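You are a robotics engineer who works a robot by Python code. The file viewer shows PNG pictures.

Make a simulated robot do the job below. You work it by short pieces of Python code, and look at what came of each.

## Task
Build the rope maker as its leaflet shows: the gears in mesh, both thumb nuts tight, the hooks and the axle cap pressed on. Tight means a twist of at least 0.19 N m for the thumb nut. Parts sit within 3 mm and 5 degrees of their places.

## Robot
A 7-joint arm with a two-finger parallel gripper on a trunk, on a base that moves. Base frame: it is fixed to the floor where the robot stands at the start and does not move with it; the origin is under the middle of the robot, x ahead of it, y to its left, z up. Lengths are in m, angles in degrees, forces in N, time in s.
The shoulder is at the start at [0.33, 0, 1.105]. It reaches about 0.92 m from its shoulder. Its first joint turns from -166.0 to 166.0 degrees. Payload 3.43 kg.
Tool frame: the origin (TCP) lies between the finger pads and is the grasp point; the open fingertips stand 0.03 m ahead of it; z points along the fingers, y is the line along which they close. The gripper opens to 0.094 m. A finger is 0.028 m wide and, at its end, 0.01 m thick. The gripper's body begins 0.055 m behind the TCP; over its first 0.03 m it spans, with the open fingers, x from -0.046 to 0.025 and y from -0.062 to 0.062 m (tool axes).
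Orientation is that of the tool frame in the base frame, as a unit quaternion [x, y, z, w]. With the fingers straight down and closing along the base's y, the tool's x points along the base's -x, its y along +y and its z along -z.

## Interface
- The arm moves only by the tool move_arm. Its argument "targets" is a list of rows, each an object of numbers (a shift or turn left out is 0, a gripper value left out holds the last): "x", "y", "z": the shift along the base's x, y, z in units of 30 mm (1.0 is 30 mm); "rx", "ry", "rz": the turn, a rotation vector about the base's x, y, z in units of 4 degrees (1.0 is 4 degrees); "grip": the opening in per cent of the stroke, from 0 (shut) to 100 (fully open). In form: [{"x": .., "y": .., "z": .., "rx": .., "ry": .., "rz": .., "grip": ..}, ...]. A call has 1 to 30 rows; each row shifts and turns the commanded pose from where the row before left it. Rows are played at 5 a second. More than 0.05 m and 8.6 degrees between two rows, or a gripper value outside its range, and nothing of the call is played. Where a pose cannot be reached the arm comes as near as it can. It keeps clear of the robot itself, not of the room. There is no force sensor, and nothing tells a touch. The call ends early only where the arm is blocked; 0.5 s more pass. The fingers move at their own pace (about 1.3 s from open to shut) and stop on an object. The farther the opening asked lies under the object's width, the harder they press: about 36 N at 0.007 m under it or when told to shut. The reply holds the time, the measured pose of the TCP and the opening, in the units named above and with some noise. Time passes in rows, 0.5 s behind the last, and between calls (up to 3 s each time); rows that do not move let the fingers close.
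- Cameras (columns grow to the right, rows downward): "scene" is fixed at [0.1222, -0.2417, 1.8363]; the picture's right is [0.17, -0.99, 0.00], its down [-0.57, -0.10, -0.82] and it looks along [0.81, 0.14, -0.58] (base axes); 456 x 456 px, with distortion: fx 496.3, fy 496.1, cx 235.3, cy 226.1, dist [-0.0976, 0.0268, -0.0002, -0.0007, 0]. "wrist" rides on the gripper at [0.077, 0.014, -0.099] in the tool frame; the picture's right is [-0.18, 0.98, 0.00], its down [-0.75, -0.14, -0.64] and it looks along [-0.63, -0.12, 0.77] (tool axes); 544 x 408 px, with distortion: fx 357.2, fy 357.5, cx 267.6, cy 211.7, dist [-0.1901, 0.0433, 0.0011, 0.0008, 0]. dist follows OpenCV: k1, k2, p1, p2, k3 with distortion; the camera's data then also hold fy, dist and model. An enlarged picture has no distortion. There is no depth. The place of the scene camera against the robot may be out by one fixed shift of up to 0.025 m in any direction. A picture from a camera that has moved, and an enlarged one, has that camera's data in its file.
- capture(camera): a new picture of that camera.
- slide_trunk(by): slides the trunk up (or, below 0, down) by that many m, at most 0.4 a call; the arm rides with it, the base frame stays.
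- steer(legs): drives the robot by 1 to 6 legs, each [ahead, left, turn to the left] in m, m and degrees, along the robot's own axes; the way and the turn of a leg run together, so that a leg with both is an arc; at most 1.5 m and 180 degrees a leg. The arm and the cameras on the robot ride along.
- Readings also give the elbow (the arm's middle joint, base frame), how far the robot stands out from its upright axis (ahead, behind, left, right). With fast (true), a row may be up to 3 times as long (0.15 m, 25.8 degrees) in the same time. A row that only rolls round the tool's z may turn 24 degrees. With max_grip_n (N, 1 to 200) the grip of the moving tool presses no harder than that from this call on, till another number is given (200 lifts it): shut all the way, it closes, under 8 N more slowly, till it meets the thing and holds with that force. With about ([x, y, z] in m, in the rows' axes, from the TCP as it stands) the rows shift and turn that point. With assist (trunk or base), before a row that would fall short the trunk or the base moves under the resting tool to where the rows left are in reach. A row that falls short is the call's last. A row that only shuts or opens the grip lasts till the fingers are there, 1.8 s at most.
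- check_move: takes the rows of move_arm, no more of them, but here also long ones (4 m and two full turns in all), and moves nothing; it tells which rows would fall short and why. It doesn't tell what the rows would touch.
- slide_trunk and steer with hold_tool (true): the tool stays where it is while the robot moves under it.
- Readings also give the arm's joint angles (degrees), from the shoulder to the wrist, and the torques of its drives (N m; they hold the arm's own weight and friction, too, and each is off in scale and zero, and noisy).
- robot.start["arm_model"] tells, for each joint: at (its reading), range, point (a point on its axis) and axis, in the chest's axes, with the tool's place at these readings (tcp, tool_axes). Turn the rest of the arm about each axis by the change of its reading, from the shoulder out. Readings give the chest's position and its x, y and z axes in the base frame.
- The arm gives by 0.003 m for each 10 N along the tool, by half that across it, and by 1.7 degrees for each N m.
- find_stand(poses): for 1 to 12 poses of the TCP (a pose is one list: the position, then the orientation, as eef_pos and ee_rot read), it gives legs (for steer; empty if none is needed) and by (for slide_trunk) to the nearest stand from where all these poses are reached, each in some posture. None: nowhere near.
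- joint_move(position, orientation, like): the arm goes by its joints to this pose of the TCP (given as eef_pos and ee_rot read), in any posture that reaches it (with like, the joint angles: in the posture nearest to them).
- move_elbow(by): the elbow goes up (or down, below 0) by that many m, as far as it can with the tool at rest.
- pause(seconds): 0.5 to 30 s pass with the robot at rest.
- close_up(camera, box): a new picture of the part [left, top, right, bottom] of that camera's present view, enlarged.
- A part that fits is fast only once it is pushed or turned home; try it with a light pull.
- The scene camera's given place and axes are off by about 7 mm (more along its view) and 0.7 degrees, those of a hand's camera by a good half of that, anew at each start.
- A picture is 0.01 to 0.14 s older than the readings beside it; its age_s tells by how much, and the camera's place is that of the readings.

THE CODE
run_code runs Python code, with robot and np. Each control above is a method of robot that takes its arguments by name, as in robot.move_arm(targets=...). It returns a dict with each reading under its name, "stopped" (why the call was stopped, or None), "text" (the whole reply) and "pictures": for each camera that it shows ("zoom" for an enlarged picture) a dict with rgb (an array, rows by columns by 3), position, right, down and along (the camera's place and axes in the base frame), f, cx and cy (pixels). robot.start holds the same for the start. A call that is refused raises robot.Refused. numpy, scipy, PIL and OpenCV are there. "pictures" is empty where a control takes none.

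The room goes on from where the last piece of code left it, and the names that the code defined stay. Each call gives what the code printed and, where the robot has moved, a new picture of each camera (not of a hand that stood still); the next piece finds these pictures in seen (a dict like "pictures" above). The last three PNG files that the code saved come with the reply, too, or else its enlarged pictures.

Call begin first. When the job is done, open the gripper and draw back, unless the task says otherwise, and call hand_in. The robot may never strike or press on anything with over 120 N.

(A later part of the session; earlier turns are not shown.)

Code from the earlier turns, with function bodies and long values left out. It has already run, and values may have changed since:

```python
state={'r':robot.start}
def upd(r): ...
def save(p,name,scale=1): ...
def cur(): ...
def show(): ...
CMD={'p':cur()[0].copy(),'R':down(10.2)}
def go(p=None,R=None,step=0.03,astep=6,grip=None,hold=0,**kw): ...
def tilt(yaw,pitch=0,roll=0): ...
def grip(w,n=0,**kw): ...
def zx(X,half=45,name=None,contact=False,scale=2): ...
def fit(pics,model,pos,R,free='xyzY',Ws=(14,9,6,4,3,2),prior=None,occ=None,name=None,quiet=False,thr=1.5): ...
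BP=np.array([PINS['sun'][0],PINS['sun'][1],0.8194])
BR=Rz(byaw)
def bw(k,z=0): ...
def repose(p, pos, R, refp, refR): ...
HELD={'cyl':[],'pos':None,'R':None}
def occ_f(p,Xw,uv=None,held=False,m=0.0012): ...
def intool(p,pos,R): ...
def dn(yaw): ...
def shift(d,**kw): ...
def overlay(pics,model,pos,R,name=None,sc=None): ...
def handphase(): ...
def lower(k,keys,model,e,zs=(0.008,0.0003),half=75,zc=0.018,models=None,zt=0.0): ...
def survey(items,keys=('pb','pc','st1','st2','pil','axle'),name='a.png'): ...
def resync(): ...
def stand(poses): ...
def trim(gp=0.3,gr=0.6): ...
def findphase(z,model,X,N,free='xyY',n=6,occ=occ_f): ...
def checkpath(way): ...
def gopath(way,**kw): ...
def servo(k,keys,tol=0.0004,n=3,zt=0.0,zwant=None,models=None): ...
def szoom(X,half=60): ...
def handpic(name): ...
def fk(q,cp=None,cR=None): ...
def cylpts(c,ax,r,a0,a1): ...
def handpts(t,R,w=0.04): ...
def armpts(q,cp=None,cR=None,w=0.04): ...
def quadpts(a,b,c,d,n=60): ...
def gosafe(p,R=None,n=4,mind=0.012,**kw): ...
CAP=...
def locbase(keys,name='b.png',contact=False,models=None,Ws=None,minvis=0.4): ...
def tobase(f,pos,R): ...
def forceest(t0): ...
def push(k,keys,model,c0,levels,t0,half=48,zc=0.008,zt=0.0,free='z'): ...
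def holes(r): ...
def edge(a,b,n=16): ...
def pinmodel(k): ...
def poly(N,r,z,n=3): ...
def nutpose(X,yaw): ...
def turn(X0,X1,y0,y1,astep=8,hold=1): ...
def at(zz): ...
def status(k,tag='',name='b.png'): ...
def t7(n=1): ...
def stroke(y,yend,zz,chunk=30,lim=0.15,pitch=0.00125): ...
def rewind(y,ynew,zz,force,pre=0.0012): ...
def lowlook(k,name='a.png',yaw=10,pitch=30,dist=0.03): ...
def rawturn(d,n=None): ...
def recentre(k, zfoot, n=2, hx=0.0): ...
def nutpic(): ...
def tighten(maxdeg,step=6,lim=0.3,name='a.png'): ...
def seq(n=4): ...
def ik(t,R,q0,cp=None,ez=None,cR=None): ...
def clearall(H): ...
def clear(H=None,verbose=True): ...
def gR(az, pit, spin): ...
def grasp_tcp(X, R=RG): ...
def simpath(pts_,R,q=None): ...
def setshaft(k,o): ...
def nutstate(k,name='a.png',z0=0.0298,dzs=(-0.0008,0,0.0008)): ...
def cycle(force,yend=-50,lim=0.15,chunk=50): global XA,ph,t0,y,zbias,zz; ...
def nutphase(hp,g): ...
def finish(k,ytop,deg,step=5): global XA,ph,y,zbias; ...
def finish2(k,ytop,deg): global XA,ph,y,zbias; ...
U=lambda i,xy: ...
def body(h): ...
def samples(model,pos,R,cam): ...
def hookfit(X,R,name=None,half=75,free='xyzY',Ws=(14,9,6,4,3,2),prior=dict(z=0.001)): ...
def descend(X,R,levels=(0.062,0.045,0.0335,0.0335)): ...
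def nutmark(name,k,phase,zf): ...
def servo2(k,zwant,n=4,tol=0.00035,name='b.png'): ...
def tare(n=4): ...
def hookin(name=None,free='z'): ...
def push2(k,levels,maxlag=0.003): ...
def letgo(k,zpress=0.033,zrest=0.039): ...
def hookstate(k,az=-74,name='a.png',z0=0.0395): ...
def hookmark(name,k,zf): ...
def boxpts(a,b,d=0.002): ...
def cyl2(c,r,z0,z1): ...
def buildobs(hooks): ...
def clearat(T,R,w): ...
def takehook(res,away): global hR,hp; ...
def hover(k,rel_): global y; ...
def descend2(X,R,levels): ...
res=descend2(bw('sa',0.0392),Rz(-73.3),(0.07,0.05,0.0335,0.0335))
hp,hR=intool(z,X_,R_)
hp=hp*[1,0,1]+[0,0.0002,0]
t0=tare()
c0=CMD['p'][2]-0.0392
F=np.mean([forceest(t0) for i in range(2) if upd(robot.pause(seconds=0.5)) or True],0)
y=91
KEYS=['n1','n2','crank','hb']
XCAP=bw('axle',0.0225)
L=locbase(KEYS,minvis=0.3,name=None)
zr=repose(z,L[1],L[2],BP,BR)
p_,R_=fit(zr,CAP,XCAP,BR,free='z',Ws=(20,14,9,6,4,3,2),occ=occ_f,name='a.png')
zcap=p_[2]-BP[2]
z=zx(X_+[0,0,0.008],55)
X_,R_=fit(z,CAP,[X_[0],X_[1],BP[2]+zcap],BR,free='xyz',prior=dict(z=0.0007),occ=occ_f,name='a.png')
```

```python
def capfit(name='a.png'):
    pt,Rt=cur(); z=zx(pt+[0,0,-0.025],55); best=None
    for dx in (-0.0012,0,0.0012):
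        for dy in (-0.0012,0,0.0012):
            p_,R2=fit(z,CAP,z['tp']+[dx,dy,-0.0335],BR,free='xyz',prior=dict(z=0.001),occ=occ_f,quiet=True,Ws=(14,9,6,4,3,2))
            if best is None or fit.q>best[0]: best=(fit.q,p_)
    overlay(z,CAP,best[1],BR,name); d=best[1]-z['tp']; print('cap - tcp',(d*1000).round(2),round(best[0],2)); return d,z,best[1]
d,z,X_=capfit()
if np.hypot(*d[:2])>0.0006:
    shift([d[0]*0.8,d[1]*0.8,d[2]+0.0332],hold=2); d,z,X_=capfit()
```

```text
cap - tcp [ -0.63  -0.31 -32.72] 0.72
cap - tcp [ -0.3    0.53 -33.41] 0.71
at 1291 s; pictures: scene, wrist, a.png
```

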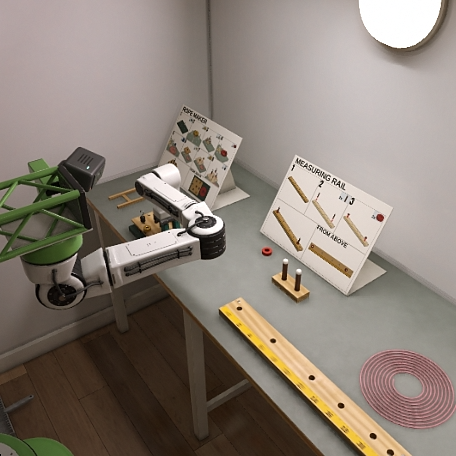

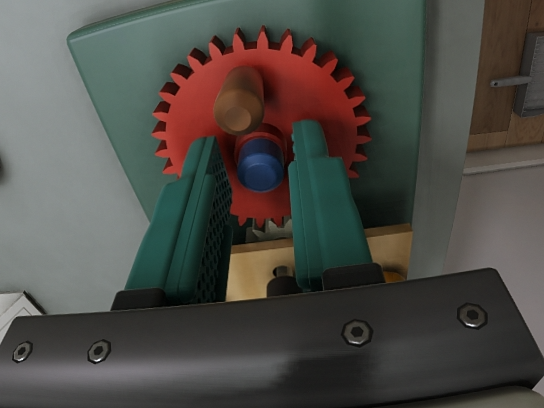

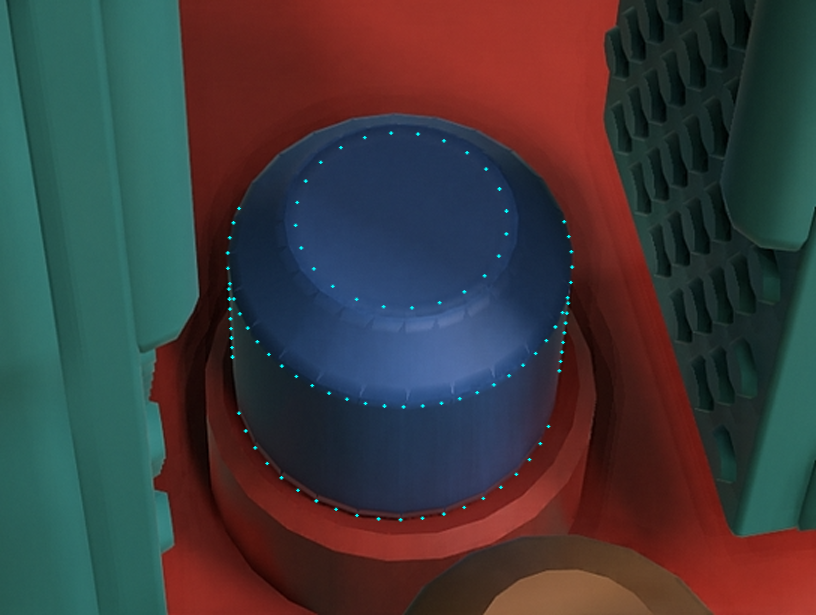

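```python
t0=tare(); grip(0,3,max_grip_n=200); z0c=CMD['p'][2]; zr0=cur()[0][2]; print('opening',state['r']['opening'],forceest(t0).round(1))
def capstep(dz):
    shift([0,0,z0c+dz-CMD['p'][2]],step=0.002,hold=1)
    F=np.mean([forceest(t0)]+[forceest(t0) for i in range(1) if upd(robot.pause(seconds=0.5)) or True],0)
    print('aim %.1f moved %.1f F'%(dz*1000,(cur()[0][2]-zr0)*1000),F.round(1)); return F
F=capstep(0.0015)
if F[2]<2.5: F=capstep(0.0028)
for dz in (-0.002,-0.005,-0.008,-0.010):
    F=capstep(dz)
    if F[2]<-16: break
capstep(-0.001); grip(0.028,2); d,z,X_=capfit()
shift([0,0,0.03],step=0.008); shift([0,0,0.09],step=0.015,hold=2); clear()
```

```text
opening 0.0167 [ 1.2  0.7 -1.1]
aim 1.5 moved 0.0 F [-1.4  1.2  3.5]
aim -2.0 moved 0.0 F [ 1.4  2.3 -2.3]
off by [0.9 0.1 4.6] 0.42
aim -5.0 moved 0.0 F [-0.6  1.7 -8.3]
off by [0.9 0.1 7.6] 0.47
aim -8.0 moved 0.0 F [ -0.4   2.  -13.8]
off by [0.9 0.1 9.5] 0.47
aim -10.0 moved -0.1 F [ -0.3   2.5 -18.2]
aim -1.0 moved -0.1 F [-3.5 -0.2  0.3]
cap - tcp [  0.81   0.48 -32.61] 0.76
[(75, 'fingers', 'build'), (147, 'body', 'build'), (190, 'camera', 'build'), (198, 'flange', 'build')]
at 1306 s; pictures: scene, wrist, a.png
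```

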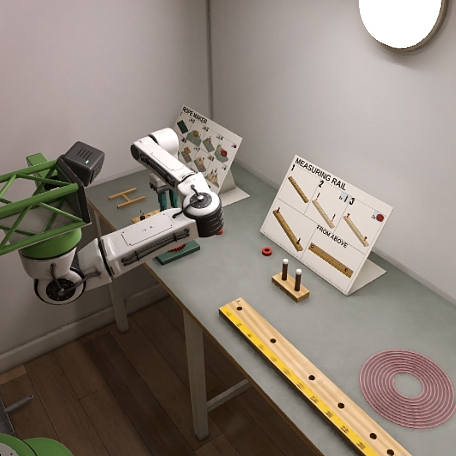

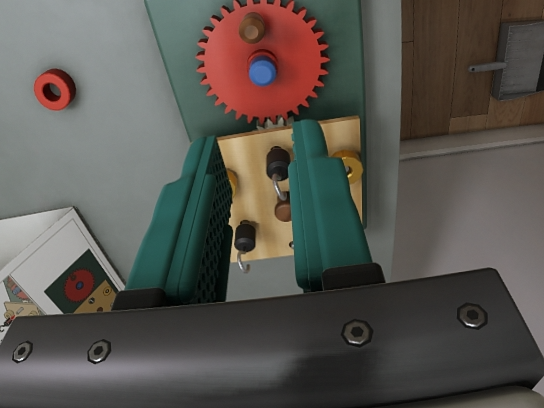

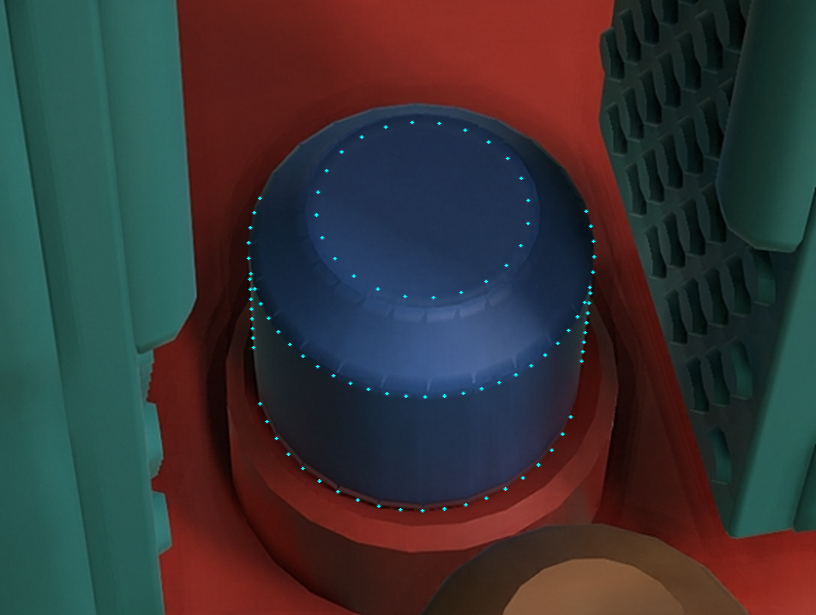

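```python
KEYS=['ha','hb','hc','pil','crank']
gopath([(np.array([0.80,1.20,1.01]),dn(40)),(np.array([0.79,1.225,0.99]),dn(15))],grip=100); shift([0,0,0],hold=3)
nutstate('st1',z0=0.0294,name=None); nutstate('st2',z0=0.0294,name=None)
gopath([(np.array([0.74,1.20,1.08]),dn(10)),(np.array([0.66,1.17,1.10]),tilt(20,12))]); shift([0,0,0],hold=3); clear(); show()
z=zx(bw('sun',0.03)+[0,-0.04,0],150,name='a.png')
s=robot.close_up(camera='scene',box=[90,150,330,330])['pictures']['zoom']; save(s['rgb'],'b.png',2)
```

```text
4 every row is in reach
base ['ha', 'hb', 'hc', 'pil', 'crank'] [-0.34 -0.14 -0.41] [-0.31 -0.12  0.03] q 1.07
nut st1 foot 29.05 phase 4.5 q 0.78
base ['ha', 'hb', 'hc', 'pil', 'crank'] [-0.34 -0.14 -0.43] [-0.31 -0.12  0.03] q 1.07
nut st2 foot 28.48 phase 27.9 q 0.82
2 would fall short: row 2 (row 2: the arm would meet the robot's body; short by 0.022 m and 4.0 degrees; another posture of the arm reaches the last pose; with assist the robot looks for a place from which the rows are in reach)
[(57, 'fingers', 'build'), (142, 'body', 'build'), (170, 'camera', 'build'), (195, 'flange', 'build')]
t 1311.4 tcp [0.7913 1.2253 0.9905] ypr [14.98 -0.03 -0.11] open 0.094 q [3.5, 103.8, -86.8, 104.6, 104.0, -89.6, 86.6] elb [0.756 0.882 1.19 ] chest [0.397 0.866 1.099]
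at 1311 s; pictures: scene, wrist, a.png, b.png
```

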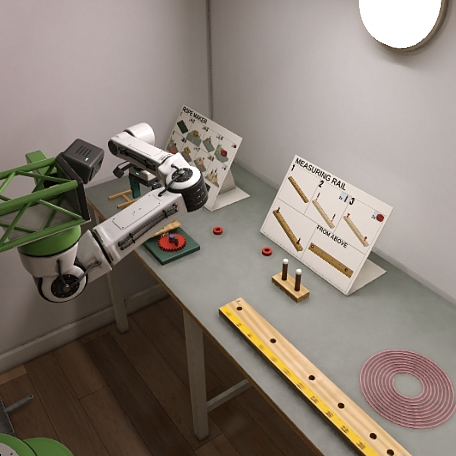

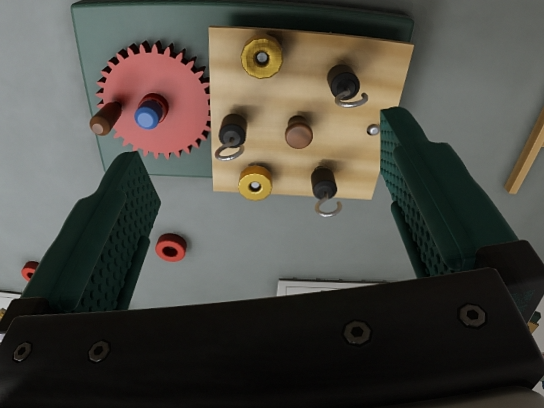

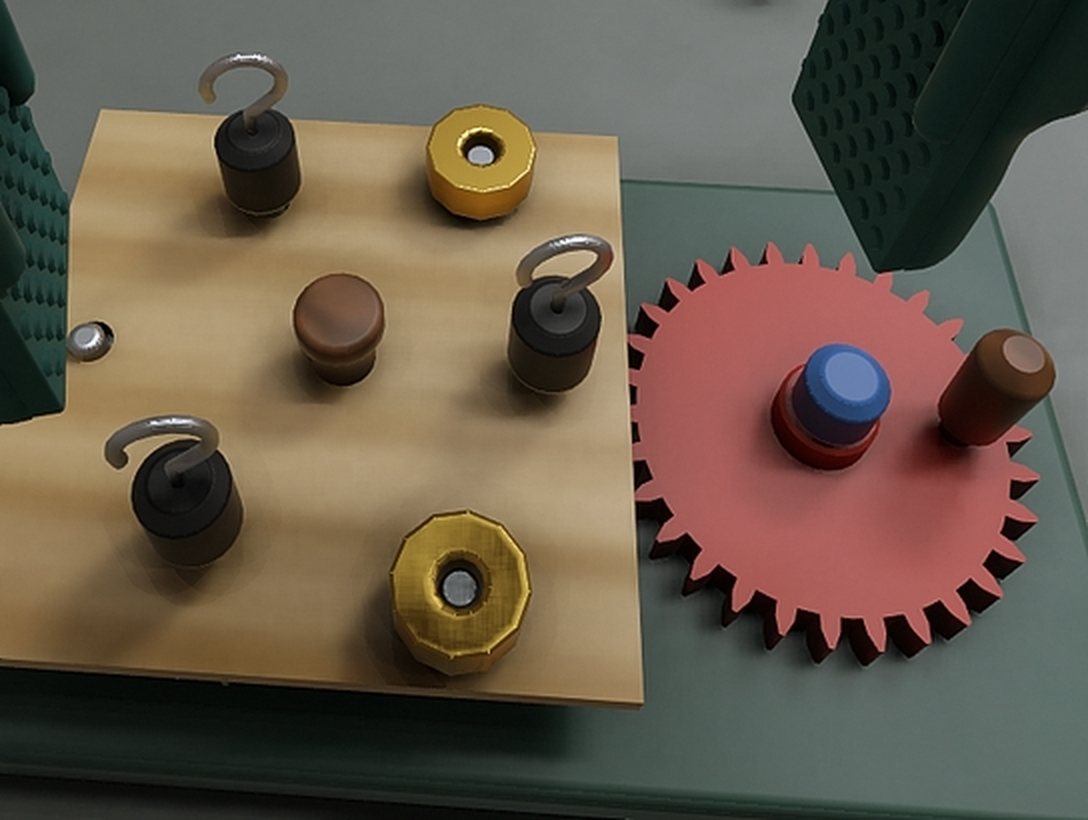

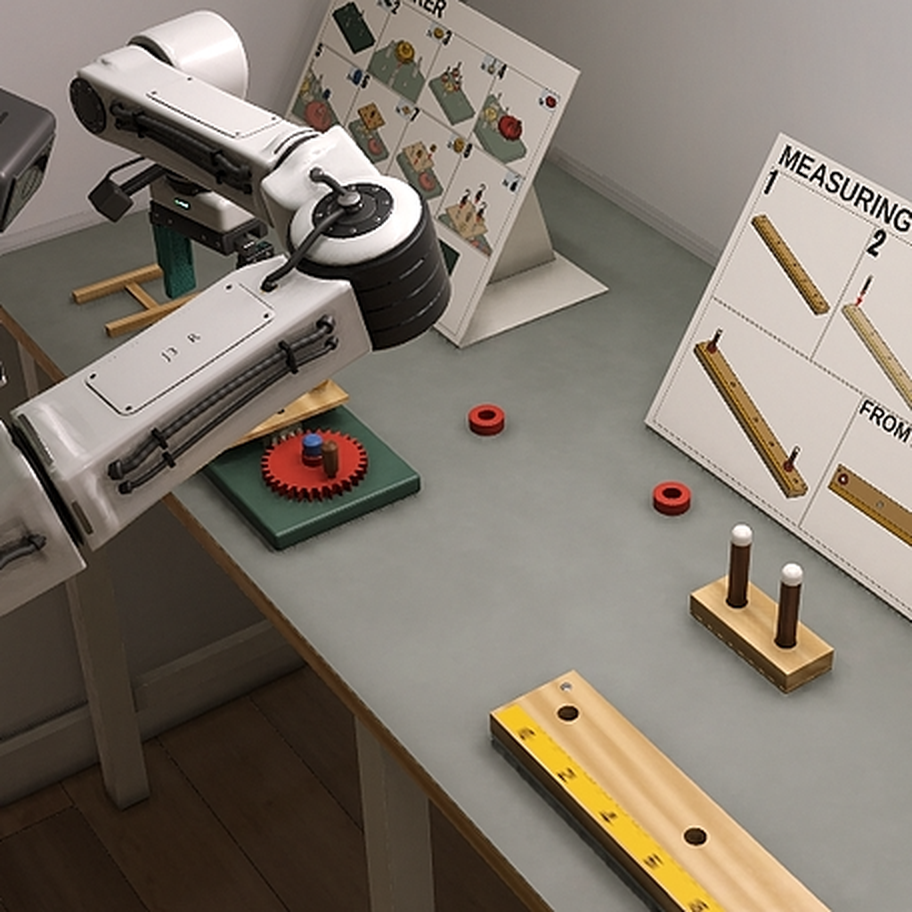

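```python
gopath([(np.array([0.79,1.21,1.10]),dn(15))]); upd(robot.steer(legs=[[-0.12,0,0]])); resync(); shift([0,0,0],hold=2); show(); clear()
s=robot.close_up(camera='scene',box=[90,150,330,330])['pictures']['zoom']; save(s['rgb'],'b.png',2)
```

```text
1 every row is in reach
t 1314.8 tcp [0.6684 1.2107 1.1007] ypr [15.2  -0.14 -0.08] open 0.094 q [4.7, 111.9, -77.9, 99.0, 113.6, -97.8, 83.4] elb [0.617 0.878 1.246] chest [0.275 0.866 1.1  ]
[(199, 'fingers', 'build'), (220, 'upper', 'table'), (266, 'body', 'build'), (315, 'flange', 'build')]
at 1315 s; pictures: scene, wrist, b.png
```

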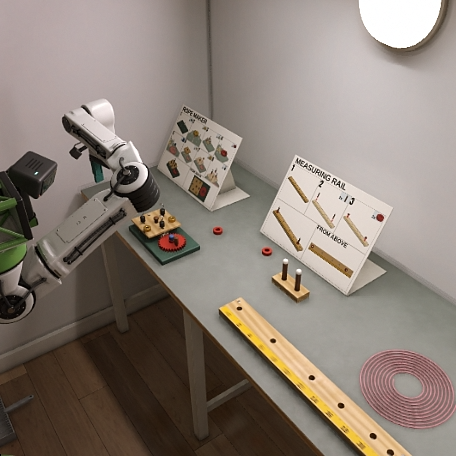

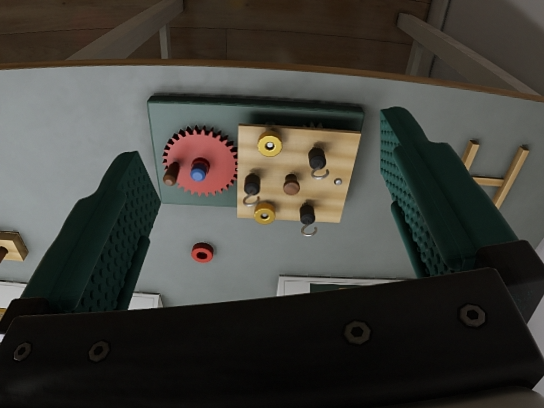

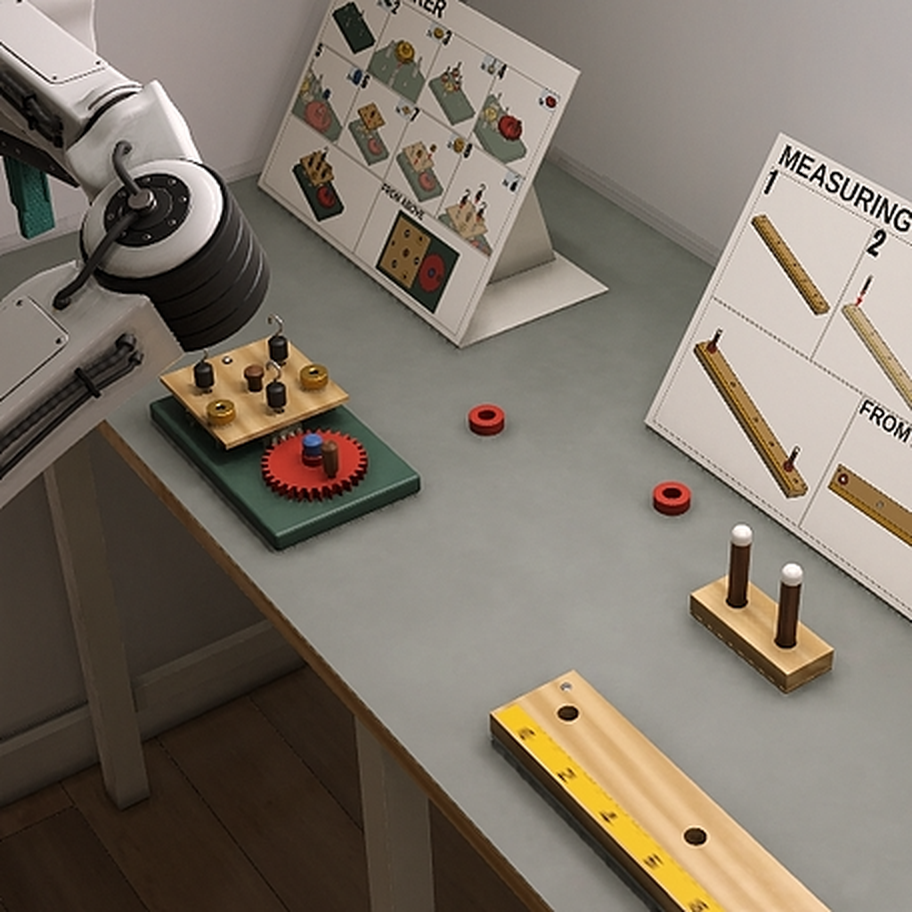

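Request:
hand_in()

```text
Handed in.
```

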